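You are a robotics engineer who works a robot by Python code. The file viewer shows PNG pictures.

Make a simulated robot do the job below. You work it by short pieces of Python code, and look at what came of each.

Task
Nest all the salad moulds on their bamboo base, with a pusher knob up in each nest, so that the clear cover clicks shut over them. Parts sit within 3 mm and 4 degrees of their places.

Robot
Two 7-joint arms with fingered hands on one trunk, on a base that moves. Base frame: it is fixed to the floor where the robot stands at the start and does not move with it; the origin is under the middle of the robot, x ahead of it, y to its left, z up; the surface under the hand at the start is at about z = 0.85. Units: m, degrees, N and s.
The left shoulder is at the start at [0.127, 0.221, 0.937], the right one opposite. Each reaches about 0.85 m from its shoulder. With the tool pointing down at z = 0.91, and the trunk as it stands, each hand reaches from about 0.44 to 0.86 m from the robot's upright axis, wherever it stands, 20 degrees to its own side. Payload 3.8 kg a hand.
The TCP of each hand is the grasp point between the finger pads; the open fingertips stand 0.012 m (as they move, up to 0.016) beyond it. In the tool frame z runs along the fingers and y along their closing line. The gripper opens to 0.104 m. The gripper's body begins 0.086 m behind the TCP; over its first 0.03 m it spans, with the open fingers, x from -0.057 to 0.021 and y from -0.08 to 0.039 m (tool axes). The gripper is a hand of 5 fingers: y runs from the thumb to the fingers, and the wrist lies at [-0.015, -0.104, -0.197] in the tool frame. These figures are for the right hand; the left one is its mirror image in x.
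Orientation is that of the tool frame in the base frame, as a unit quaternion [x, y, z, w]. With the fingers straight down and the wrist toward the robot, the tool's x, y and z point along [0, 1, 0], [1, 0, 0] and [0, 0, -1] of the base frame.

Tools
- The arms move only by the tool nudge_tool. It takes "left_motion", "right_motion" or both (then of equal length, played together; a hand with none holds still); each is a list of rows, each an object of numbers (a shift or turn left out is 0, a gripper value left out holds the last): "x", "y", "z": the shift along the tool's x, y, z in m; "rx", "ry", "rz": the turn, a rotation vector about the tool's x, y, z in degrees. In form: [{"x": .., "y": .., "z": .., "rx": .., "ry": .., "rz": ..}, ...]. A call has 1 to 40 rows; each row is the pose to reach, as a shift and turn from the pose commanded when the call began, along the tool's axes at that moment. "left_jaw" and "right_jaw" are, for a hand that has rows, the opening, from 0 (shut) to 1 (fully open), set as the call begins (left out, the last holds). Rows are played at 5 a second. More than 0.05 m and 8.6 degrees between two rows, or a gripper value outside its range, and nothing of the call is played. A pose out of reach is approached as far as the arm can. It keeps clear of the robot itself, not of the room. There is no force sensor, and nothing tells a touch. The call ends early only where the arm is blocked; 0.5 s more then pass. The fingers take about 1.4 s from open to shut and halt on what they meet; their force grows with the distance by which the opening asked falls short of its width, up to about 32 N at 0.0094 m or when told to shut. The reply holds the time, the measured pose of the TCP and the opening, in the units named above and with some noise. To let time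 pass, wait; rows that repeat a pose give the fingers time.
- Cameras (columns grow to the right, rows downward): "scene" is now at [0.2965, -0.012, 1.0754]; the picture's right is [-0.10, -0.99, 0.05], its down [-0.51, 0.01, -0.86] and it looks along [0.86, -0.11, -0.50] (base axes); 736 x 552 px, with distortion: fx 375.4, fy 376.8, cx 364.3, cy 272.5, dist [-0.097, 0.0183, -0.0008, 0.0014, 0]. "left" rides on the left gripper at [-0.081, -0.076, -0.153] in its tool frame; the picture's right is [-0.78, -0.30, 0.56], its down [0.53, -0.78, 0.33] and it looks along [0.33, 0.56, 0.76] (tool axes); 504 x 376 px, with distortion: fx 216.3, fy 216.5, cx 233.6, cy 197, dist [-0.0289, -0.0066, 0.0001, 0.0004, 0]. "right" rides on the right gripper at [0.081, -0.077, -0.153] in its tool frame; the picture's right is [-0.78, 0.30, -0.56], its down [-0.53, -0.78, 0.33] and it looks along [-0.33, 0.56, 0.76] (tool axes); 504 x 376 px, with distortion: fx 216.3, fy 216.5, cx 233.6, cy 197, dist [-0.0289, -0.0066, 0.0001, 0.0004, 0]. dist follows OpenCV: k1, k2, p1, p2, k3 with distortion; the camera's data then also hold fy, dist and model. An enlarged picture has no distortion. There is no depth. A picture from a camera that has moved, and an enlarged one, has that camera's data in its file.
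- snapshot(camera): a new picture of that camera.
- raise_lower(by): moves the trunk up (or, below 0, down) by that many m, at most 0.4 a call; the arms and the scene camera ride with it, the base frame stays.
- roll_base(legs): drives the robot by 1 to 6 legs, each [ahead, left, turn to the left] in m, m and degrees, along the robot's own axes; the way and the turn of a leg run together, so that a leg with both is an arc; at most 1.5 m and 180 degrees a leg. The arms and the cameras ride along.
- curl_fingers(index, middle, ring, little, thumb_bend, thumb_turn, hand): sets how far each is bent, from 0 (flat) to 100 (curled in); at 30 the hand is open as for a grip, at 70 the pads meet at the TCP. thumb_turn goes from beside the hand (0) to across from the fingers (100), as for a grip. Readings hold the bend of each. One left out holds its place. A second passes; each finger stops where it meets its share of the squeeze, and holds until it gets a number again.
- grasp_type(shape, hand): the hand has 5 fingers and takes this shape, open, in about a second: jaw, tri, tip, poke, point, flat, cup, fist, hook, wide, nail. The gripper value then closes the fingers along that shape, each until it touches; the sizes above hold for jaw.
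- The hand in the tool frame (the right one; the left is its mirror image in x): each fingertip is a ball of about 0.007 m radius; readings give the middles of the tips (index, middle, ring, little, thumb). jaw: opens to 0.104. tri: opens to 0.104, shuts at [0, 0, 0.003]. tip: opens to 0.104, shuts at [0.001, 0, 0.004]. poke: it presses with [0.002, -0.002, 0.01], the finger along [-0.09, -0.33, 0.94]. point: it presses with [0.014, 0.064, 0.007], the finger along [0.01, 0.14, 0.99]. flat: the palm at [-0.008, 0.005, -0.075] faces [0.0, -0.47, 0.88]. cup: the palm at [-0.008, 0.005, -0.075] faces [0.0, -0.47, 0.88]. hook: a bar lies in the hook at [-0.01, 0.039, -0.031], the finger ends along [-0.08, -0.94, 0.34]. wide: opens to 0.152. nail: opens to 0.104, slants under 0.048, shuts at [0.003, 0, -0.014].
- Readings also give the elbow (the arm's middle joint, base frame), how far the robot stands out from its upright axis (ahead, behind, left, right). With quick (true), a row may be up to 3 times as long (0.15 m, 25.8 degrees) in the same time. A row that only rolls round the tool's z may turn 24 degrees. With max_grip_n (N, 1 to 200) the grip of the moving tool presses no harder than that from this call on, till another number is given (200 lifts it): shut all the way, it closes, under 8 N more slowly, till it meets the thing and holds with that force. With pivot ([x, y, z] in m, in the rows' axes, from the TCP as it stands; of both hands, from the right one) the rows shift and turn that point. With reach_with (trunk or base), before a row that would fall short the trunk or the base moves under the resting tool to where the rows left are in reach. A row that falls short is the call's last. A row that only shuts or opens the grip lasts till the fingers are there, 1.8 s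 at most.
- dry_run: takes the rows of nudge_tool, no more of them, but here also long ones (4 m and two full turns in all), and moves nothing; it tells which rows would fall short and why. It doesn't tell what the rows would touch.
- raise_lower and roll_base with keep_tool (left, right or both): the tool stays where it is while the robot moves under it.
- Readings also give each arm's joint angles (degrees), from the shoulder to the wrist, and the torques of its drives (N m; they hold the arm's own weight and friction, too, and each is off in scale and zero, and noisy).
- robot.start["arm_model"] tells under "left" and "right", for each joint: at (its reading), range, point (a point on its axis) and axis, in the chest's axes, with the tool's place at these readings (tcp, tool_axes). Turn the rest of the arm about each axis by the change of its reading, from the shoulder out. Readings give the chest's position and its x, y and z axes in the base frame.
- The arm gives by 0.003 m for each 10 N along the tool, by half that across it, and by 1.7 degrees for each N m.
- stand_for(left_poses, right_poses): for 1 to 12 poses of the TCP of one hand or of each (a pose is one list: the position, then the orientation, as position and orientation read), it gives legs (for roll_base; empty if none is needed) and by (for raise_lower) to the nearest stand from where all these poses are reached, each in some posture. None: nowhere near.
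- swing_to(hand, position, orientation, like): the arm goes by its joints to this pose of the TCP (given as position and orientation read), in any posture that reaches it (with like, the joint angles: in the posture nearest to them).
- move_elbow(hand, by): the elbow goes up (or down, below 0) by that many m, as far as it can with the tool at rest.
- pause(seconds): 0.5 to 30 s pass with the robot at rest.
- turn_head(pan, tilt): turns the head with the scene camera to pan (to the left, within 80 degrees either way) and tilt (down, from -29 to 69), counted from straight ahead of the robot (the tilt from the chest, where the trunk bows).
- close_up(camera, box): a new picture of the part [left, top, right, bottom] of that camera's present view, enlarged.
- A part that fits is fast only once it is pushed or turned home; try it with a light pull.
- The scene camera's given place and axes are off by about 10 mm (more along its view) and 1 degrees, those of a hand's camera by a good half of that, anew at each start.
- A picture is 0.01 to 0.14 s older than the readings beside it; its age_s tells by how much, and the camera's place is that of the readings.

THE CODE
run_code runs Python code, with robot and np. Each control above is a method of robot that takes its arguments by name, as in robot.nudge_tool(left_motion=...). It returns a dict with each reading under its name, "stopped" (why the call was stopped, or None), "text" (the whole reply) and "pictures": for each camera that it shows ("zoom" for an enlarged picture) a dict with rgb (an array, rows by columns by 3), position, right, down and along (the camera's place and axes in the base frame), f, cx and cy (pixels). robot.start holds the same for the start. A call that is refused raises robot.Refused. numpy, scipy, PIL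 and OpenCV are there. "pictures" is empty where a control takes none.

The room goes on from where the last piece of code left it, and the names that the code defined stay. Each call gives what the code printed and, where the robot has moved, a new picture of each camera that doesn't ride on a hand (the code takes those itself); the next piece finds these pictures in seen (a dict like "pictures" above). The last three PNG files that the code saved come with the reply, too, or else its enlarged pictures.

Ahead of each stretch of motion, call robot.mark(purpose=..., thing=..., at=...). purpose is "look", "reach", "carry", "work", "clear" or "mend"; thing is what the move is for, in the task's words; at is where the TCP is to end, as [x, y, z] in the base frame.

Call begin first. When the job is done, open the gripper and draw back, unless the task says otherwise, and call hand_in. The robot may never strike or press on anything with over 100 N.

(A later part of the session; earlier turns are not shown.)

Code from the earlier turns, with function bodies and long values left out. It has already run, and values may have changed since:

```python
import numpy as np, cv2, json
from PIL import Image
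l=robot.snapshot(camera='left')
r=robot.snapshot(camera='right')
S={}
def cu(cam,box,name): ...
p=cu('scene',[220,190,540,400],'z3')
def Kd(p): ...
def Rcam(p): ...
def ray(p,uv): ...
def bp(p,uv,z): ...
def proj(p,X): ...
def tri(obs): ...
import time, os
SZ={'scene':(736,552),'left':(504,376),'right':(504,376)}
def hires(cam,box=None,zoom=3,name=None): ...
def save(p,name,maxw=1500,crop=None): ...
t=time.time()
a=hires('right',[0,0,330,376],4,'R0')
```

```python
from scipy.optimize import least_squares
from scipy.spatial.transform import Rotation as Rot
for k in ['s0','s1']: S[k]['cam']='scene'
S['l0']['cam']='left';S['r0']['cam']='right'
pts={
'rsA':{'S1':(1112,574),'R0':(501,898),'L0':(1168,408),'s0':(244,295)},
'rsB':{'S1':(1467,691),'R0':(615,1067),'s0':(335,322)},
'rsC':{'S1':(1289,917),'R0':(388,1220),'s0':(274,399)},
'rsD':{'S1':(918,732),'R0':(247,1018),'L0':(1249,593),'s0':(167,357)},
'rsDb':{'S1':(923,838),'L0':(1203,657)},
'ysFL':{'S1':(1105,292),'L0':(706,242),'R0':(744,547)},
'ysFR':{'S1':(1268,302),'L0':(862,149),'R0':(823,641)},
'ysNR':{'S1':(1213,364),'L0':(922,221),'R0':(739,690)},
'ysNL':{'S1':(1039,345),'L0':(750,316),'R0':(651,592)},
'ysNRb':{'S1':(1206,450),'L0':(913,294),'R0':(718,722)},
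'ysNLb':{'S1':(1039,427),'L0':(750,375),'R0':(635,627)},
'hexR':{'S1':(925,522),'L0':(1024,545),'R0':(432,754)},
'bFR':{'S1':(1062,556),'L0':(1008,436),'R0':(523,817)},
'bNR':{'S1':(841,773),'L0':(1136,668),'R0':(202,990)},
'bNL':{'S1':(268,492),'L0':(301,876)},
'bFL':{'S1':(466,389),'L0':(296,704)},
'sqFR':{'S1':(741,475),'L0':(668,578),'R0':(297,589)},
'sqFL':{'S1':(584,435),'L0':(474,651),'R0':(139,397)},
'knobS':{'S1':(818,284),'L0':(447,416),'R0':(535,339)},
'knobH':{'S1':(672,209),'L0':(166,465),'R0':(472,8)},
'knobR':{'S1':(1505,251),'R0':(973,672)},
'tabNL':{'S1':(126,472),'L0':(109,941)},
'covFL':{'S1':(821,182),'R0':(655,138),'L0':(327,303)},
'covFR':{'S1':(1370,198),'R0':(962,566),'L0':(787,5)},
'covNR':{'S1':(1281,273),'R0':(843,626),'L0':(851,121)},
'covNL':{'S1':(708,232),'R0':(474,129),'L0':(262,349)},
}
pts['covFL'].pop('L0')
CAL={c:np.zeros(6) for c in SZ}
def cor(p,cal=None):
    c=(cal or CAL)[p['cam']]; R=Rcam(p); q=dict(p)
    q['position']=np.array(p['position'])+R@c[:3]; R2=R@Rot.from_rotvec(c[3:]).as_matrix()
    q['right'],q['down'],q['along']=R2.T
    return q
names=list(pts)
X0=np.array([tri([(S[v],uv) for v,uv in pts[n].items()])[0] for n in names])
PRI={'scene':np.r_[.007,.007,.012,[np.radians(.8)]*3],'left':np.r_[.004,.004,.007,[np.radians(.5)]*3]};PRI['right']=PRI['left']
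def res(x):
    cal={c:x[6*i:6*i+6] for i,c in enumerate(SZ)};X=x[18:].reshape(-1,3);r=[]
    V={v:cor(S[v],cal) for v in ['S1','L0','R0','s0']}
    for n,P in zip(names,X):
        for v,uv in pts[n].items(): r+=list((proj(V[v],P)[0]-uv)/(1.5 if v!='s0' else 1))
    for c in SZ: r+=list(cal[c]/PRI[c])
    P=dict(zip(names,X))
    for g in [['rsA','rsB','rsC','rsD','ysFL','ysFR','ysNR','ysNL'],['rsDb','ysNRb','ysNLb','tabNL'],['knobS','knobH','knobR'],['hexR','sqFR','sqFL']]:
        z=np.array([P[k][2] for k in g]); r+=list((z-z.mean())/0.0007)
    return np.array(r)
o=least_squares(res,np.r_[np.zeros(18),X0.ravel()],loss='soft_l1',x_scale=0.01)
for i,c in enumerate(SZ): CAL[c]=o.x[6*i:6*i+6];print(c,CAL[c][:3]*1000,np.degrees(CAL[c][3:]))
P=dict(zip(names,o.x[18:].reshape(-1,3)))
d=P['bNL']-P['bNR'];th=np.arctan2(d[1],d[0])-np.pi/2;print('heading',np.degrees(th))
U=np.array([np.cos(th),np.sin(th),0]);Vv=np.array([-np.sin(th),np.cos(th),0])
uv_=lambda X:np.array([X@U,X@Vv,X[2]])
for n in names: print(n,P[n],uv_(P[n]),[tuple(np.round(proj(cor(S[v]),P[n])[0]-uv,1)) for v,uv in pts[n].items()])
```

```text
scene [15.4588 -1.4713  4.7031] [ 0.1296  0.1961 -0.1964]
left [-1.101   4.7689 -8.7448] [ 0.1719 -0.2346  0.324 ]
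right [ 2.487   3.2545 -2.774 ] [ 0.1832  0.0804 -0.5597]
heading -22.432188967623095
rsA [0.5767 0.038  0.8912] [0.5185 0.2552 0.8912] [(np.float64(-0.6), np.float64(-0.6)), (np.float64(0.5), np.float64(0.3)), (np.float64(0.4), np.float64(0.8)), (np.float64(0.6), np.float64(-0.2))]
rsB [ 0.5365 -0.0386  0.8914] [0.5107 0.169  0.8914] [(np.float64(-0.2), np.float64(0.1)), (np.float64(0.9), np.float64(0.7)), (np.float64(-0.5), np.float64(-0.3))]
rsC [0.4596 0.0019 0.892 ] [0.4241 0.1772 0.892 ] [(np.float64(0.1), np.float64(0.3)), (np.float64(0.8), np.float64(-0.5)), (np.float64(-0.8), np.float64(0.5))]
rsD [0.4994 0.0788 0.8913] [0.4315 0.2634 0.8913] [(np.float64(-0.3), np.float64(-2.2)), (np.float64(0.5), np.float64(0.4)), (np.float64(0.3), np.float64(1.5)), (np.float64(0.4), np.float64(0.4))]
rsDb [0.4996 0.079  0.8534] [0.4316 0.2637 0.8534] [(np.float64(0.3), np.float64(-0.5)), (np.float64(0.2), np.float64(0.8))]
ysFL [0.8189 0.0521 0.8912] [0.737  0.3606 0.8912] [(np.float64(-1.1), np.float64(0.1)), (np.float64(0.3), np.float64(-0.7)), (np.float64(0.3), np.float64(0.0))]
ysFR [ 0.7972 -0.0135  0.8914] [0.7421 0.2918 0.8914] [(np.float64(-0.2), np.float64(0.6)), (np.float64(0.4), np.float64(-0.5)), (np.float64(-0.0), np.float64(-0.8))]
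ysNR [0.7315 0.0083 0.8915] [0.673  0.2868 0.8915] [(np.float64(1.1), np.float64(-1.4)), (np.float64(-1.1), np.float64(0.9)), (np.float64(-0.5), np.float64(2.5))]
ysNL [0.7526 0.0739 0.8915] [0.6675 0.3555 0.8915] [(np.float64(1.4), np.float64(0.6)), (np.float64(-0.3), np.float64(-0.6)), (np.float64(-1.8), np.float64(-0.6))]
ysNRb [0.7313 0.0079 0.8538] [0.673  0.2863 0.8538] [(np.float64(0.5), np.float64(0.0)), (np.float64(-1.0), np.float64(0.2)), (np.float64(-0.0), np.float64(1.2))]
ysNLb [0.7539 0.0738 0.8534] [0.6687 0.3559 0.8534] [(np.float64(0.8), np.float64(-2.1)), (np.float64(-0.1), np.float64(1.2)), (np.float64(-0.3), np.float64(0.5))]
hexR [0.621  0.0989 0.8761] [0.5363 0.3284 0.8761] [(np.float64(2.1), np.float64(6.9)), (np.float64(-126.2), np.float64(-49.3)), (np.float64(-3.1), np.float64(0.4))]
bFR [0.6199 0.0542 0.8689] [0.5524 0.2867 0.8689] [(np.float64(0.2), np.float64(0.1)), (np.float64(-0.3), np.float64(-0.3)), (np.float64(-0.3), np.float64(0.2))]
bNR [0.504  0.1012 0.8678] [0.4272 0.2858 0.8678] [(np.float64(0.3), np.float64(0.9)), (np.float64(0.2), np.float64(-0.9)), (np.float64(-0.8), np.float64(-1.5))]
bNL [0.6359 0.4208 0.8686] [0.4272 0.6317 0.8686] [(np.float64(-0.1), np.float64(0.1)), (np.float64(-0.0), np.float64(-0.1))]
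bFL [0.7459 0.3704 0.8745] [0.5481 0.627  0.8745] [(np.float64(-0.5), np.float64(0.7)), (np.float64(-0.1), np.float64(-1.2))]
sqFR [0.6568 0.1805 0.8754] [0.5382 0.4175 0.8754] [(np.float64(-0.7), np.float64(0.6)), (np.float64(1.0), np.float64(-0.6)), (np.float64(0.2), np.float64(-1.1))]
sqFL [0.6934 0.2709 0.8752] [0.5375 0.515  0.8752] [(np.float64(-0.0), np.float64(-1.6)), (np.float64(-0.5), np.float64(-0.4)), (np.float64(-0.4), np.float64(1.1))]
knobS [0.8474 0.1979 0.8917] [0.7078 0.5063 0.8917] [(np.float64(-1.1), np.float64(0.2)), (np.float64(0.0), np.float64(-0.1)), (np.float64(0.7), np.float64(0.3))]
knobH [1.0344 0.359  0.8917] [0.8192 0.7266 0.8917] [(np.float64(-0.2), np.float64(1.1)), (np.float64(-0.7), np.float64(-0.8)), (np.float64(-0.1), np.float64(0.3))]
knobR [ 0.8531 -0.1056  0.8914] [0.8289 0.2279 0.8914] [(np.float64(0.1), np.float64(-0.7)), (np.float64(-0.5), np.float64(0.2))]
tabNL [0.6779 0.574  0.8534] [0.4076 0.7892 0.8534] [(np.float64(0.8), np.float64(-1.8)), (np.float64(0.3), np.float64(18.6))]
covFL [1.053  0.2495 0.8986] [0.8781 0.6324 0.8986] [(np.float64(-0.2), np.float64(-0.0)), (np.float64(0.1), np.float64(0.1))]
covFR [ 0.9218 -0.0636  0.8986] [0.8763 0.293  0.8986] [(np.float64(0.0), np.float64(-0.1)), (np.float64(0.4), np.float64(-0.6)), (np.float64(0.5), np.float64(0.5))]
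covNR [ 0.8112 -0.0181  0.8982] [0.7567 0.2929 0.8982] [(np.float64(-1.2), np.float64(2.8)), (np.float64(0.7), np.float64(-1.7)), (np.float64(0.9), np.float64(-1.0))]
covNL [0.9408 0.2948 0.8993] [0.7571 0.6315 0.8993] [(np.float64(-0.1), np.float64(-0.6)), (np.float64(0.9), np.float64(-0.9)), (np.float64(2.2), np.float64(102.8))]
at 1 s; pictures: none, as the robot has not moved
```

```python
lib=r'''
import numpy as np, cv2
from scipy.optimize import least_squares
from scipy.spatial.transform import Rotation as Rot
from scipy.ndimage import map_coordinates
from scipy import sparse
ZZ=np.array([0,0,1.])
def Rz(a): c,s=np.cos(a),np.sin(a); return np.array([[c,-s,0],[s,c,0],[0,0,1.]])
_tc={}
def template(n,hollow,dens=1):
    key=(n,hollow,dens)
    if key in _tc: return _tc[key]
    L=[]  # Dx,Dy,inner,zf,n1(3),n2(3),T(3),kind
    if n==0:
        A=[(np.array([np.cos(a),np.sin(a),0]),0.) for a in np.arange(72*dens)*2*np.pi/(72*dens)]
    else:
        m=(72//n)*dens
        A=[(np.array([np.cos(a),np.sin(a),0]),s*np.tan(np.pi/n)) for a in np.arange(n)*2*np.pi/n for s in np.linspace(-.86,.86,m)]
    for N,s in A:
        T=np.cross(ZZ,N);D=N+s*T
        for inner in ([0,1] if hollow else [0]):
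            for zf in (0,1):
                L.append(np.r_[D[:2],inner,zf,N*(1-2*inner),ZZ*(2*zf-1),T,0])
    if n:
        for k in range(n):
            a=2*np.pi*k/n;b=a+2*np.pi/n;c=(a+b)/2
            for zf in np.linspace(.12,.88,8):
                L.append(np.r_[np.cos(c)/np.cos(np.pi/n),np.sin(c)/np.cos(np.pi/n),0,zf,np.cos(a),np.sin(a),0,np.cos(b),np.sin(b),0,ZZ,1])
    else:
        for sg in (-1,1):
            for zf in np.linspace(.12,.88,10): L.append(np.r_[sg,0,0,zf,1,0,0,1,0,0,ZZ,2])
    _tc[key]=np.array(L);return _tc[key]
def part_pts(pt,R,t,C,tm):
    # returns world points, outward normal, tangent, silhouette flag, crease flag
    Cl=R.T@(C-t)-np.r_[pt.get('off',(0,0)),0]
    if pt.get('yaw',0): Q=Rz(pt['yaw']);Cl=Q.T@Cl
    a=np.array([pt['a'],pt.get('b',pt['a'])]);w=pt.get('t') or 0
    D=tm[:,:2].copy();n1=tm[:,4:7].copy();n2=tm[:,7:10].copy();T=tm[:,10:13];k2=tm[:,13]==2
    if k2.any():
        d=np.hypot(*Cl[:2]);ang=np.arctan2(Cl[1],Cl[0])+tm[k2,0]*np.arccos(min(1,pt['a']/max(d,1e-6)))
        D[k2]=np.c_[np.cos(ang),np.sin(ang)];n1[k2,:2]=D[k2];n2[k2,:2]=D[k2]
    P=np.c_[D*(a-tm[:,2:3]*w),pt['z']+tm[:,3]*pt['h']]
    v=Cl-P;v/=np.linalg.norm(v,axis=1)[:,None]
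    f1=(n1*v).sum(1);f2=(n2*v).sum(1)
    sil=((f1*f2<0)&(np.minimum(abs(f1),abs(f2))>0.03))|k2
    cre=(f1>0.1)&(f2>0.1)&~k2
    ns=np.cross(T,v);ns/=np.linalg.norm(ns,axis=1)[:,None]+1e-12
    m=n1+n2;ns*=np.where((ns*m).sum(1)<0,-1,1)[:,None]
    r=pt.get('r',0.0006)
    cc=P-r*m/(1+(n1*n2).sum(1))[:,None]
    mu=m/np.linalg.norm(m,axis=1)[:,None]
    P=cc+r*np.where(cre[:,None],mu,ns)
    if pt.get('yaw',0): P=P@Q.T;ns=ns@Q.T;T=T@Q.T
    P=P+np.r_[pt.get('off',(0,0)),0]
    return P@R.T+t,ns@R.T,T@R.T,sil,cre
def rho(pt,xy):
    # signed distance-like to the outer wall
    n=pt['n']
    if n==0: return np.hypot(xy[...,0],xy[...,1])-pt['a']
    if n==4: return np.maximum(abs(xy[...,0])-pt['a'],abs(xy[...,1])-pt.get('b',pt['a']))
    x,y=abs(xy[...,0]),abs(xy[...,1]);return np.maximum(x,.5*x+.8660254*y)-pt['a']
def hits(pt,R,t,P,C,eps=0.0004):
    off=np.r_[pt.get('off',(0,0)),0];Q=Rz(pt.get('yaw',0))
    Pl=((P-t)@R-off)@Q;Cl=((C-t)@R-off)@Q;d=Cl-Pl
    dz=np.where(abs(d[:,2])<1e-9,1e-9,d[:,2])
    s0=(pt['z']+eps-Pl[:,2])/dz;s1=(pt['z']+pt['h']-eps-Pl[:,2])/dz
    lo=np.clip(np.minimum(s0,s1),0,1);hi=np.clip(np.maximum(s0,s1),0,1)
    s=lo[:,None]+(hi-lo)[:,None]*np.linspace(0,1,24)
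    rr=rho(pt,Pl[:,None,:2]+s[...,None]*d[:,None,:2])
    h=(hi>lo)&(rr.min(1)<-eps)
    if pt.get('t'): h&=rr.max(1)>-pt['t']+eps
    return h
def member(rgb,col):
    r,g,b=[rgb[...,i]+1e-3 for i in range(3)]
    mx=np.maximum(np.maximum(r,g),b);mn=np.minimum(np.minimum(r,g),b);s=(mx-mn)/mx
    h=np.degrees(np.arctan2(np.sqrt(3)*(g-b),2*r-g-b))
    def band(x,a,b,w): return np.clip((x-a)/w+.5,0,1)*np.clip((b-x)/w+.5,0,1)
    if col=='red': return band(h,-25,12,6)*band(s,.38,2,.15)
    if col=='orange': return band(h,14,39,5)*band(s,.58,2,.12)
    if col=='yellow': return band(h,42,66,5)*band(s,.55,2,.12)
    if col=='green': return band(h,80,150,10)*band(s,.35,2,.15)
    if col=='blue': return band(h,-170,-120,10)*band(s,.42,2,.15)
    if col=='white': return band(s,-1,.2,.08)*band(mx,165,999,30)
    if col=='brown': return band(h,5,36,6)*band(s,.35,2,.1)*band(mx,25,165,30)
    if col=='wood': return band(h,24,58,6)*band(s,.25,2,.1)*band(mx,90,999,30)
    return np.ones_like(r)
def pin(v,X):
    Xc=(X-v[1])@v[0];return np.c_[v[2]*Xc[:,0]/Xc[:,2]+v[3],v[2]*Xc[:,1]/Xc[:,2]+v[4]],Xc[:,2]
def search(img,uv,nrm,k,col,mode='sil'):
    st=0.5 if k<14 else 1.0
    s=np.arange(-k-4,k+4.01,st);tg=np.c_[-nrm[:,1],nrm[:,0]]
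    prof=0
    for o in (-1.5,0,1.5):
        q=uv[:,None,:]+s[None,:,None]*nrm[:,None,:]+o*tg[:,None,:]
        prof=prof+cv2.remap(img,q[...,0].astype(np.float32),q[...,1].astype(np.float32),cv2.INTER_LINEAR,borderMode=cv2.BORDER_CONSTANT).astype(np.float32)/3
    valid=prof.sum(-1).min(1)>3
    j=int(round(1/st));J=int(round(2.5/st))
    g=np.zeros(prof.shape[:2]);g[:,j:-j]=np.linalg.norm(prof[:,2*j:]-prof[:,:-2*j],axis=-1)
    m=member(prof,col);mi=np.roll(m,J,1);mo=np.roll(m,-J,1)
    if col=='any' or mode=='any': sc=g.copy()
    elif col=='white':
        lum=prof.mean(-1);sc=g*mi*np.clip((np.roll(lum,J,1)-np.roll(lum,-J,1))/25,0,1)
        sat=(prof.max(-1)-prof.min(-1));sc=np.maximum(sc,g*mi*np.clip((np.roll(sat,-J,1)-np.roll(sat,J,1))/40,0,1))
    else: sc=g*mi*(1-mo)
    pk=(g>=np.roll(g,1,1))&(g>=np.roll(g,-1,1))
    sc=np.minimum(sc,120)*pk*(abs(s)<=k)*(1-0.5*(s/k)**2)
    i=sc.argmax(1);ar=np.arange(len(i));best=sc[ar,i]
    i=np.clip(i,j+1,len(s)-j-2)
    a,b,c=g[ar,i-j],g[ar,i],g[ar,i+j];den=a-2*b+c
    d=s[i]+np.clip(np.where(den<-1e-6,0.5*(a-c)/np.where(den<-1e-6,den,-1),0),-.7,.7)
    return d,valid&(best>(14 if col!='any' else 5)),best
'''
open('lib.py','w').write(lib);exec(lib)
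# ---------- parameters
G={'zt':0.8532,'h':0.038,'t':0.0027,'r':0.0006}
COL=['blue','green','yellow','orange','red'];SH={'R':0,'S':4,'H':6}
for s in SH:
    for i,c in enumerate(COL): G[f'a.{c}{s}']=0.0255+0.0045*i
    G[f'a.push{s}']=0.021;G[f'a.nest{s}']=0.0485
G.update({'ph':0.003,'ka':0.0065,'kh':0.038,'bL':0.173,'bW':0.0625,'bH':0.015,'lL':0.166,'lW':0.056,'lH':0.007,'lt':0.003,'nH':0.007,'nt':0.0035,
 'nx.H':0,'nx.S':0,'nx.R':0,'ny.H':-0.103,'ny.S':0.0075,'ny.R':0.111,'cL':0.17,'cW':0.06,'cH':0.045,'hL':0.028,'hW':0.008,'hH':0.014})
OB={}
def setpose(o,x,y,yaw,z=0,rx=0,ry=0):
    for k,v in zip(['x','y','yaw','z','rx','ry'],[x,y,yaw,z,rx,ry]): G[f'{o}.{k}']=v
def pose(o,g):
    R=Rz(g[o+'.yaw'])
    if g[o+'.rx'] or g[o+'.ry']: R=Rot.from_rotvec([g[o+'.rx'],g[o+'.ry'],0]).as_matrix()@R
    z=g['zt']+g[o+'.z']+(g['bH'] if OB.get(o.split('@')[0])=='base' and '@' not in o else 0)
    return R,np.array([g[o+'.x'],g[o+'.y'],z])
def parts(o,g):
    o=o.split('@')[0]
    if o=='base':
        L=[dict(n=4,a=g['bW'],b=g['bL'],z=0,h=g['bH'],col='wood',r=0.0012,dens=3),dict(n=4,a=g['lW'],b=g['lL'],t=g['lt'],z=g['bH'],h=g['lH'],col=None,r=0.0008,dens=3)]
        for s in SH: L.append(dict(n=SH[s],a=g['a.nest'+s],t=g['nt'],z=g['bH'],h=g['nH'],off=(g['nx.'+s],g['ny.'+s]),col='brown',r=0.0008,toponly=True))
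        return L
    if o=='cover': return [dict(n=4,a=g['cW'],b=g['cL'],z=0,h=g['cH'],col='any',r=0.0003,clear=True,dens=3),dict(n=4,a=g['hW'],b=g['hL'],z=g['cH'],h=g['hH'],col='wood',r=0.0012)]
    s=o[-1]
    if o.startswith('push'): return [dict(n=SH[s],a=g['a.'+o],z=0,h=g['ph'],col='white',r=0.0005),dict(n=0,a=g['ka'],z=g['ph'],h=g['kh']-g['ph'],col='white',r=0.0012,nobottom=True)]
    return [dict(n=SH[s],a=g['a.'+o],t=g['t'],z=0,h=g['h'],col=o[:-1],r=g['r'])]
for c in SZ:
    for i in range(6): G[f'cal.{c}.{i}']=CAL[c][i]
def vpose(vn,g):
    p=S[vn]
    if '_R' not in p: p['_R']=Rcam(p)
    R=p['_R'];c=np.array([g[f"cal.{p['cam']}.{i}"]+g.get(f'dv.{vn}.{i}',0) for i in range(6)])
    t=np.array(p['position'])+R@c[:3];R=R@Rot.from_rotvec(c[3:]).as_matrix()
    st=p.get('stand')
    if st is not None and f'st.{st}.0' in g:
        Q=Rz(g[f'st.{st}.2']);c0=np.array([.65,.25,0]);R=Q@R;t=Q@(t-c0)+c0+np.array([g[f'st.{st}.0'],g[f'st.{st}.1'],0])
    return R,t,p['f'],p['cx'],p['cy']
def cv_(vn):
    R,t,f,cx,cy=vpose(vn,G);q={k:v for k,v in S[vn].items()};q['position']=t;q['right'],q['down'],q['along']=R.T;return q
def drawm(vn,objs,name=None,crop=None,scale=1,maxw=1600,M=None,occ=None):
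    im=S[vn]['rgb'];v=vpose(vn,G);x0=y0=0
    if crop is not None:
        x0,y0=max(0,int(crop[0])),max(0,int(crop[1]));im=im[y0:int(crop[3]),x0:int(crop[2])]
    im=cv2.resize(im,None,fx=scale,fy=scale,interpolation=cv2.INTER_CUBIC) if scale!=1 else im.copy()
    for o in objs:
        R,t=pose(o,G)
        for pt in parts(o,G):
            tm=template(pt['n'],bool(pt.get('t')),pt.get('dens',1));P,ns,T,sil,cre=part_pts(pt,R,t,v[1],tm)
            ok=(sil|cre|pt.get('clear',False))&visible(P+ns*0.0002,v[1],occ or objs)
            uv,z=pin(v,P[ok])
            for q in uv[z>0.02]: cv2.circle(im,(int(((q[0]-x0+.5)*scale-.5)*16),int(((q[1]-y0+.5)*scale-.5)*16)),16,(255,0,255) if pt['col'] not in('red','brown') else (0,255,255),-1,cv2.LINE_AA,4)
    if name: save(im,name,maxw)
    return im
def visible(P,C,objs):
    ok=np.ones(len(P),bool);c=P.mean(0);rad=np.linalg.norm(P-c,axis=1).max();d=(C-c)/np.linalg.norm(C-c)
    for o in objs:
        R,t=pose(o,G)
        if o.split('@')[0] not in('base','cover'):
            e=t+[0,0,.02]-c
            if np.linalg.norm(e-max(0,e@d)*d)>rad+0.07: continue
        for pt in parts(o,G):
            if not pt.get('clear'): ok&=~hits(pt,R,t,P,C)
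    return ok
def measure(vn,objs,kmm,occ,kmin=2.5):
    v=vpose(vn,G);img=S[vn]['rgb'];H,W=img.shape[:2];out=[]
    for o in objs:
        R,t=pose(o,G)
        for ip,pt in enumerate(parts(o,G)):
            if pt['col'] is None: continue
            tm=template(pt['n'],bool(pt.get('t')),pt.get('dens',1));P,ns,T,sil,cre=part_pts(pt,R,t,v[1],tm)
            uv,z=pin(v,P);ok=(sil|(cre if pt.get('clear') else False))&(z>0.03)&(uv[:,0]>5)&(uv[:,1]>5)&(uv[:,0]<W-5)&(uv[:,1]<H-5)
            if pt.get('toponly') or pt.get('nobottom') or pt.get('clear'): ok&=tm[:,3]>0
            if pt.get('toponly'): ok&=tm[:,3]==1
            if not ok.any(): continue
            ok[ok]=visible(P[ok]+ns[ok]*0.0002,v[1],occ)
            if ok.sum()<3: continue
            P,ns,T,uv,z,tm=P[ok],ns[ok],T[ok],uv[ok],z[ok],tm[ok]
            tg=pin(v,P+T*1e-4)[0]-uv;tg/=np.linalg.norm(tg,axis=1)[:,None];nr=np.c_[-tg[:,1],tg[:,0]]
            dn=((pin(v,P+ns*1e-4)[0]-uv)*nr).sum(1)/1e-4;nr*=np.sign(dn)[:,None];ppm=abs(dn)
            k=max(kmin,kmm*1e-3*np.median(ppm))
            d,g,b=search(img,uv,nr,k,pt['col'])
            if g.sum()<3: continue
            out.append(dict(v=vn,o=o,ip=ip,tm=tm[g],uv=(uv+nr*d[:,None])[g],nr=nr[g],ppm=ppm[g],n0=len(g),w=np.where(tm[g,3]==0,0.6,1.0)*(0.4 if pt['col']=='any' else 1)))
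    return out
def resid(m,g,v=None):
    v=v or vpose(m['v'],g);R,t=pose(m['o'],g);P=part_pts(parts(m['o'],g)[m['ip']],R,t,v[1],m['tm'])[0]
    return ((pin(v,P)[0]-m['uv'])*m['nr']).sum(1)
class Tr(dict):
    def __init__(s,g): s.g=g;s.k=set()
    def __getitem__(s,k): s.k.add(k);return s.g[k]
    def get(s,k,d=None): s.k.add(k);return s.g.get(k,d)
    def __contains__(s,k): return k in s.g
def solve(M,free,pri={},sig=0.00025,iters=3,ties=[]):
    ix={k:i for i,k in enumerate(free)};n=len(free)
    for k in free: G.setdefault(k,0.)
    for m in M:
        tr=Tr(G);resid(m,tr);m['dep']=[k for k in tr.k if k in ix]
    for it in range(iters):
        A=np.zeros((n,n));b=np.zeros(n)
        for m in M:
            r=resid(m,G);sg=np.hypot(sig*m['ppm'],0.35);e=r/sg;w=m['w']**2/(1+e*e)**1.5/sg**2/4
            m['r']=r
            if not m['dep']: continue
            J=np.zeros((len(r),len(m['dep'])))
            for j,k in enumerate(m['dep']):
                x=G[k];G[k]=x+1e-6;J[:,j]=(resid(m,G)-r)/1e-6;G[k]=x
            I=[ix[k] for k in m['dep']];A[np.ix_(I,I)]+=J.T@(J*w[:,None]);b[I]+=J.T@(w*r)
        for k,(mu,s) in pri.items():
            if k in ix: A[ix[k],ix[k]]+=1/s**2;b[ix[k]]+=(G[k]-mu)/s**2
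        for co,mu,s in ties:
            r=sum(G[k]*c for k,c in co.items())-mu;j=np.zeros(n)
            for k,c in co.items():
                if k in ix: j[ix[k]]=c
            A+=np.outer(j,j)/s**2;b+=j*r/s**2
        dm=np.array([1/0.3**2 if k.split('.')[-1] in('yaw','rx','ry') else 1/0.015**2 for k in free])
        C=np.linalg.inv(A+np.diag(dm));dx=-C@b
        for k,d in zip(free,dx): G[k]+=d
    return dict(zip(free,np.sqrt(np.diag(C))))
def stats(M,by='o'):
    D={}
    for m in M: D.setdefault(m[by],[]).append(resid(m,G)/m['ppm']*1000)
    return {k:(len(np.concatenate(v)),round(float(np.median(abs(np.concatenate(v)))),2)) for k,v in D.items()}
# ---------- first guesses
zt=G['zt'];top=zt+G['h']
def init(o,vn,c,corner=None):
    X=bp(cv_(vn),[c],top)[0];yaw=0
    if corner is not None:
        Y=bp(cv_(vn),[corner],top)[0];yaw=np.arctan2(*(Y-X)[1::-1])-np.pi/SH[o[-1]]
    setpose(o,X[0],X[1],yaw);OB[o]='table'
init('redS','R0',(437,1048),(501,898));init('blueR','R0',(501,1046));init('orangeR','R0',(788,903));init('yellowR','R0',(827,1270))
init('yellowS','R0',(738,618),(744,547));init('yellowH','R0',(873,764),(832,709));init('greenR','R0',(627,468));init('greenS','R0',(1068,1294),(1130,1297))
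init('redH','L0',(443,540),(469,466));init('greenH','L0',(315,499),(332,454));init('blueS','L0',(279,617),(317,576));init('orangeS','L0',(163,653),(209,591))
init('orangeH','L0',(186,540),(213,490));init('redR','L0',(198,811));init('blueH','L0',(197,811),(206,770))
for s,vn,cn in [('S','R0',(584,412)),('H','R0',(498,98)),('R',None,None)]:
    X=P['knob'+s];yaw=0
    if vn: Y=bp(cv_(vn),[cn],zt+0.003)[0];yaw=np.arctan2(*(Y-X)[1::-1])-np.pi/SH[s]
    setpose('push'+s,X[0],X[1],yaw);OB['push'+s]='table'
c=(P['bFR']+P['bNL'])/2;setpose('base',c[0],c[1],th);OB['base']='table'
c=(P['covFL']+P['covNR'])/2;setpose('cover',c[0],c[1],th);OB['cover']='table'
ALL=list(OB)
drawm('L0',ALL,'a');drawm('R0',ALL,'b');drawm('S1',ALL,'c',maxw=1820)
```

```text
at 1 s; pictures: a.png, b.png, c.png
```

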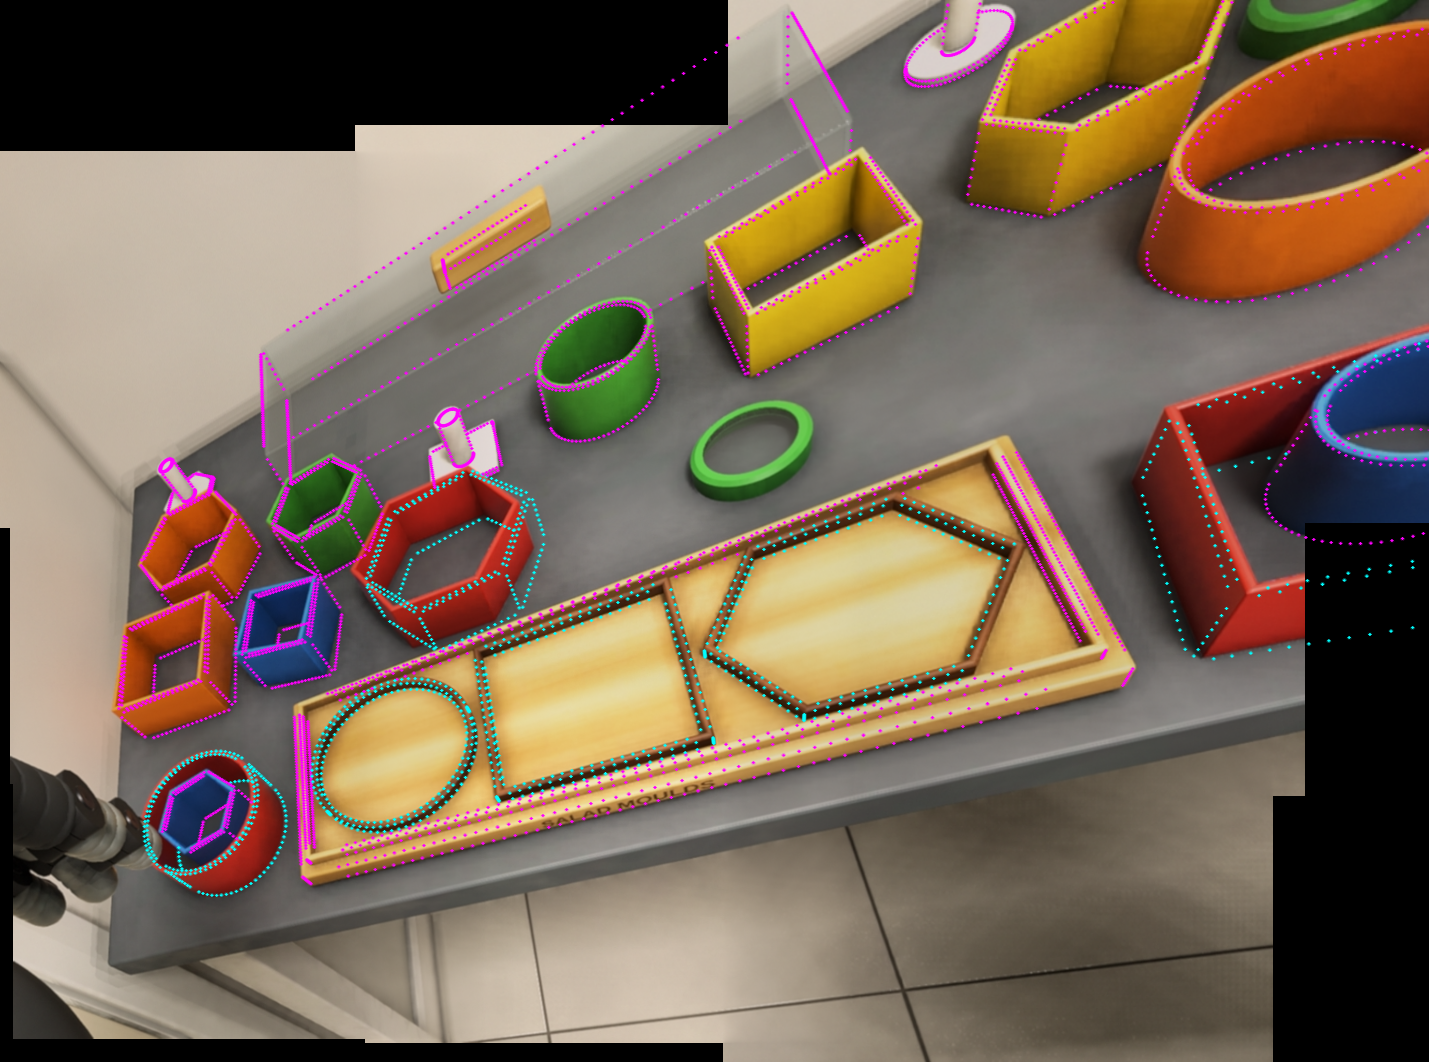

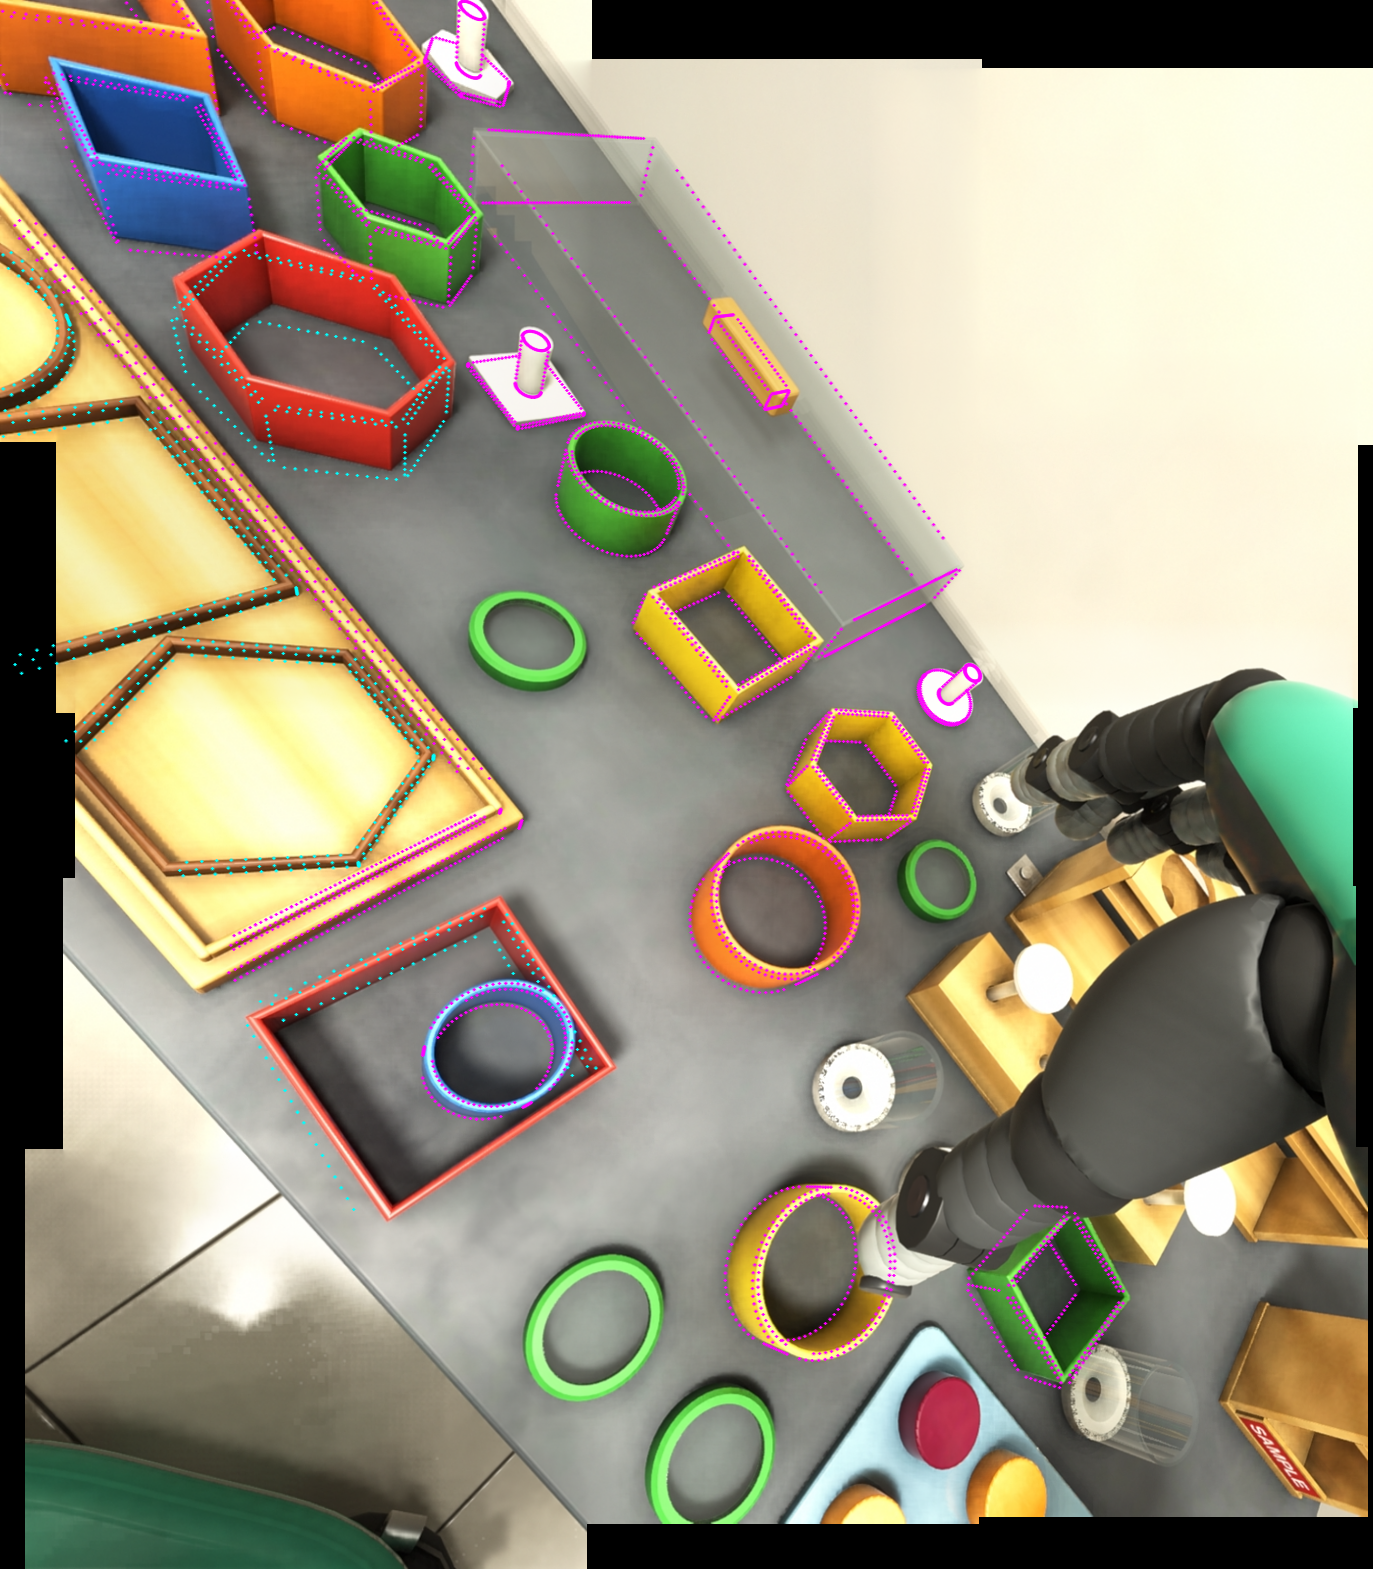

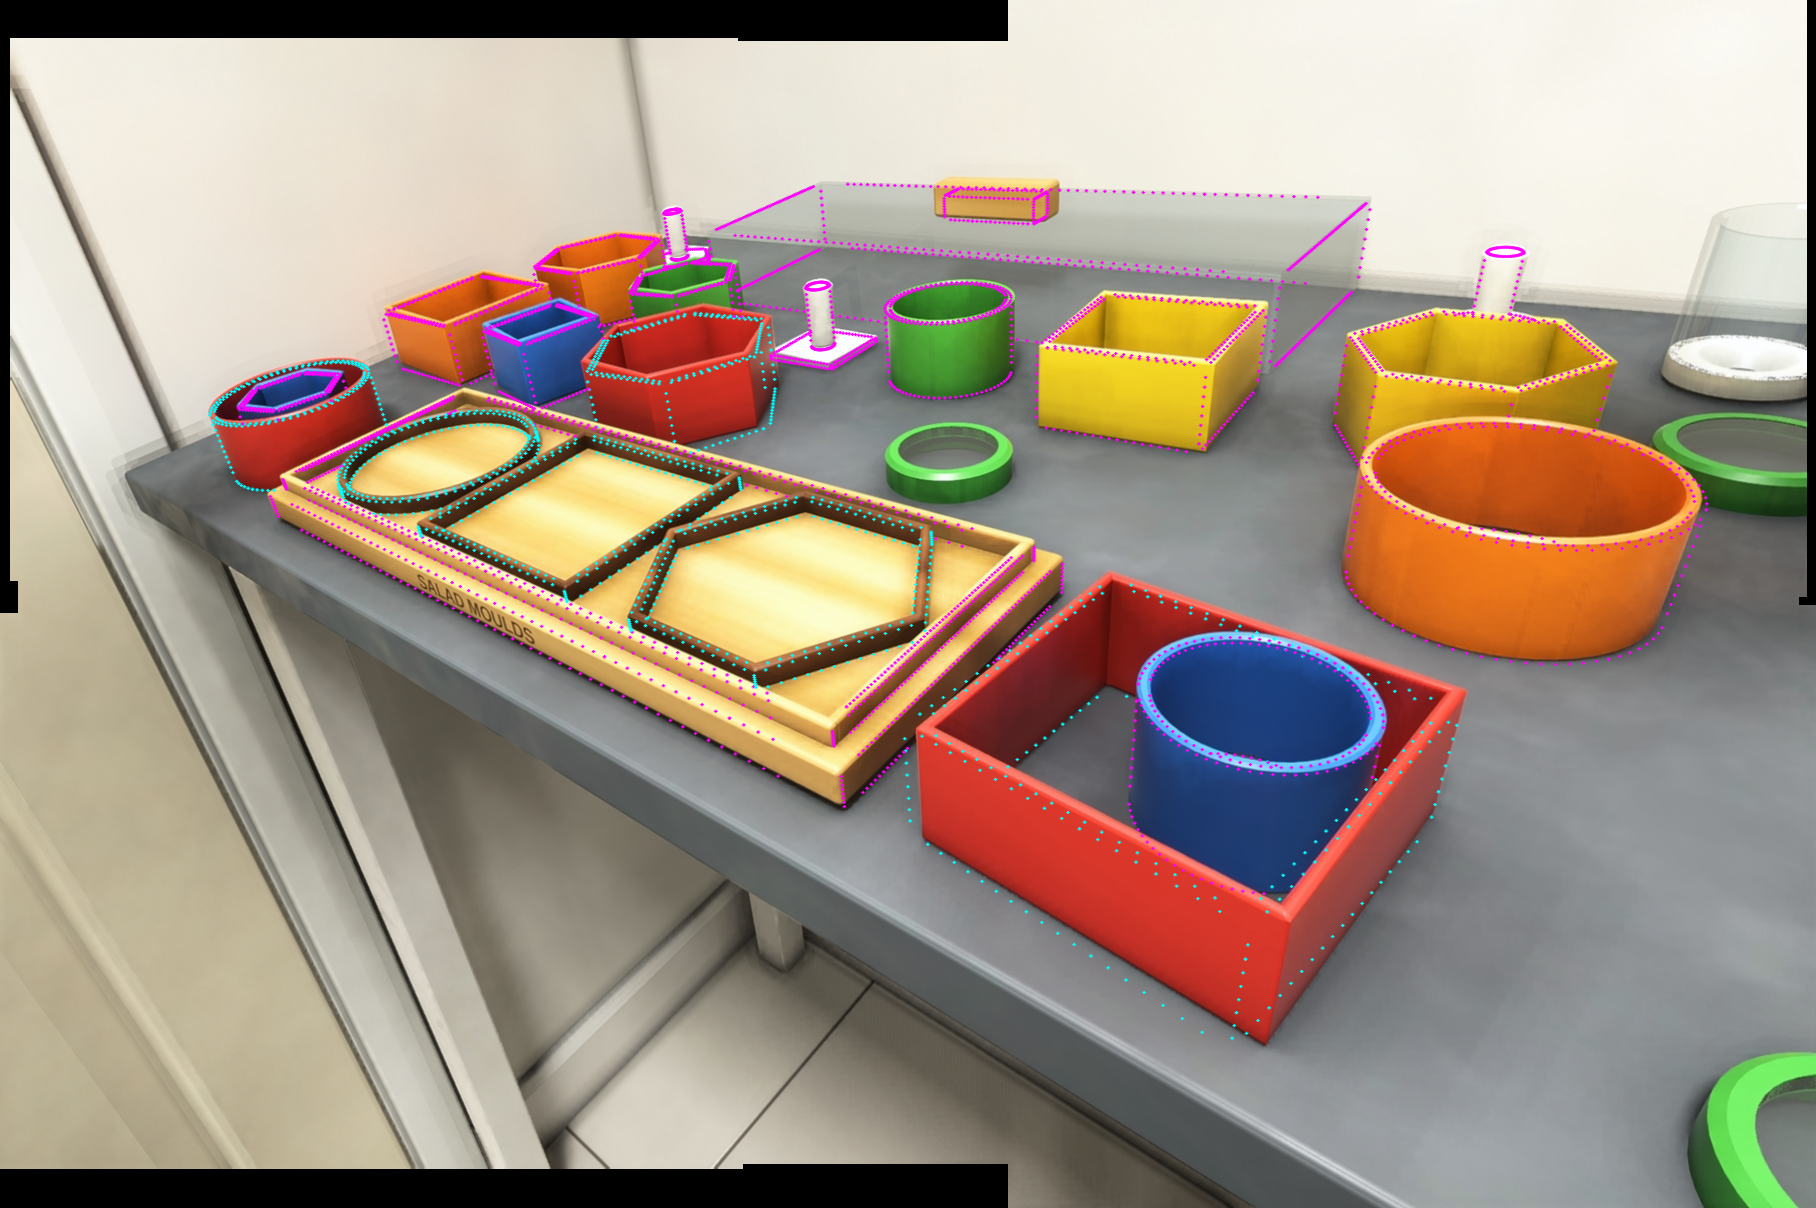

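```python
G.update(hL=0.034,hW=0.009,hH=0.017)
def pk(objs): return [f'{o}.{k}' for o in objs for k in (['x','y'] if o.split('@')[0][-1]=='R' else ['x','y','yaw'])]
CK=[f'cal.{c}.{i}' for c in SZ for i in range(6)]
PR={f'cal.{c}.{i}':(0,PRI[c][i]) for c in SZ for i in range(6)}
DIM=[k for k in G if k.startswith('a.')]+['h','t','ph','ka','kh','bL','bW','bH','nH','nt','ny.H','ny.S','ny.R','cL','cW','cH','hL','hW','hH']
VS=['S1','L0','R0']
t0=time.time()
for kmm,sig,full in [(6,.002,0),(4,.001,0),(3,.0007,1),(2,.0004,1),(1.2,.00025,1),(1,.0002,1)]:
    M=sum([measure(v,ALL,kmm,ALL) for v in VS],[])
    sd=solve(M,pk(ALL)+(CK+DIM+['zt'] if full else ['hL','hW','hH']),PR,sig,3)
    print(kmm,stats(M,'v'),round(time.time()-t0))
print(stats(M))
def showcal():
    for c in SZ: print(c,np.array([G[f'cal.{c}.{i}']*1000 for i in range(3)]),np.degrees([G[f'cal.{c}.{i}'] for i in range(3,6)]),np.array([sd.get(f'cal.{c}.{i}',0)*1000 for i in range(3)]))
showcal()
print({k:round(G[k]*1000,2) for k in DIM+['zt']})
th=G['base.yaw'];U=np.array([np.cos(th),np.sin(th),0]);Vv=np.array([-np.sin(th),np.cos(th),0])
def showobj(objs):
    for o in objs:
        X=pose(o,G)[1];per={'S':90,'H':60}.get(o[-1],360)
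        print(o,X,uv_(X)[:2],round((np.degrees(G[o+'.yaw']-th)+per/2)%per-per/2,2))
print(np.degrees(th));showobj(ALL)
drawm('L0',ALL,'a');drawm('R0',ALL,'b');_=drawm('S1',ALL,'c',maxw=1820)
```

```text
6 {'S1': (1907, 0.83), 'L0': (2126, 0.7), 'R0': (2246, 0.77)} 1
4 {'S1': (1916, 0.83), 'L0': (2147, 0.65), 'R0': (2309, 0.69)} 2
3 {'S1': (1908, 0.41), 'L0': (2136, 0.22), 'R0': (2241, 0.42)} 3
2 {'S1': (1821, 0.26), 'L0': (2025, 0.12), 'R0': (2069, 0.16)} 5
1.2 {'S1': (1667, 0.18), 'L0': (1910, 0.08), 'R0': (1835, 0.09)} 7
1 {'S1': (1599, 0.16), 'L0': (1896, 0.08), 'R0': (1808, 0.08)} 8
{'redS': (244, 0.04), 'blueR': (149, 0.05), 'orangeR': (242, 0.05), 'yellowS': (154, 0.18), 'yellowH': (165, 0.37), 'greenR': (326, 0.1), 'redH': (337, 0.06), 'greenH': (223, 0.07), 'blueS': (260, 0.08), 'orangeS': (186, 0.27), 'orangeH': (189, 0.25), 'redR': (195, 0.12), 'blueH': (121, 0.05), 'pushS': (282, 0.1), 'pushH': (249, 0.09), 'pushR': (224, 0.1), 'base': (693, 0.1), 'cover': (909, 0.12), 'yellowR': (52, 0.16), 'greenS': (103, 0.04)}
scene [11.8067 -5.0885  9.0131] [ 0.0233  0.4753 -0.1032] [2.4108 3.141  3.0613]
left [ 0.0465  2.8117 -3.9062] [ 0.3843 -0.2924  0.5283] [2.581  2.5761 3.2337]
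right [-1.6448 -0.9053 -1.4209] [-0.0569  0.1691 -0.5222] [2.584  2.2724 3.0738]
{'a.blueR': np.float64(25.63), 'a.greenR': np.float64(29.99), 'a.yellowR': np.float64(33.84), 'a.orangeR': np.float64(38.92), 'a.redR': np.float64(43.15), 'a.pushR': np.float64(21.17), 'a.nestR': np.float64(49.11), 'a.blueS': np.float64(25.68), 'a.greenS': np.float64(30.09), 'a.yellowS': np.float64(34.34), 'a.orangeS': np.float64(38.87), 'a.redS': np.float64(43.43), 'a.pushS': np.float64(21.0), 'a.nestS': np.float64(48.77), 'a.blueH': np.float64(25.69), 'a.greenH': np.float64(30.06), 'a.yellowH': np.float64(33.97), 'a.orangeH': np.float64(38.97), 'a.redH': np.float64(43.42), 'a.pushH': np.float64(21.16), 'a.nestH': np.float64(49.07), 'h': np.float64(38.75), 't': np.float64(3.0), 'ph': np.float64(4.62), 'ka': np.float64(7.35), 'kh': np.float64(38.68), 'bL': np.float64(170.11), 'bW': np.float64(62.0), 'bH': np.float64(16.44), 'nH': np.float64(4.5), 'nt': np.float64(5.28), 'ny.H': np.float64(-101.52), 'ny.S': np.float64(7.54), 'ny.R': np.float64(109.33), 'cL': np.float64(166.89), 'cW': np.float64(59.53), 'cH': np.float64(45.83), 'hL': np.float64(34.02), 'hW': np.float64(8.11), 'hH': np.float64(19.07), 'zt': np.float64(855.98)}
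-22.59572807869868
redS [0.5195 0.0244 0.856 ] [0.4702 0.2222] -5.24
blueR [0.5277 0.0084 0.856 ] [0.484  0.2105] 22.6
orangeR [ 0.644 -0.065  0.856] [0.6196 0.1875] 22.6
yellowR [ 0.5003 -0.1565  0.856 ] [0.522  0.0478] 22.6
yellowS [0.7691 0.0332 0.856 ] [0.6973 0.3262] 4.51
yellowH [ 0.7393 -0.0709  0.856 ] [0.7099 0.2186] 5.06
greenR [0.8111 0.1235 0.856 ] [0.7014 0.4257] 22.6
greenS [ 0.5362 -0.2946  0.856 ] [ 0.6082 -0.066 ] -11.51
redH [0.7698 0.2514 0.856 ] [0.6141 0.5279] -3.5
greenH [0.8732 0.2873 0.856 ] [0.6958 0.6008] 0.87
blueS [0.804  0.3498 0.856 ] [0.6078 0.6319] -15.46
orangeS [0.8529 0.4298 0.856 ] [0.6223 0.7245] -5.58
orangeH [0.9359 0.373  0.856 ] [0.7207 0.704 ] 1.11
redR [0.7082 0.4551 0.856 ] [0.4789 0.6923] 22.6
blueH [0.7088 0.4545 0.856 ] [0.4798 0.6919] 13.47
pushS [0.8459 0.1985 0.856 ] [0.7047 0.5083] -3.69
pushH [1.0318 0.3574 0.856 ] [0.8153 0.7264] 2.19
pushR [ 0.8497 -0.1019  0.856 ] [0.8237 0.2325] 22.6
base [0.6289 0.2379 0.856 ] [0.4892 0.4613] 0.0
cover [0.9275 0.1167 0.856 ] [0.8114 0.4641] 0.05
at 1 s; pictures: a.png, b.png, c.png
```

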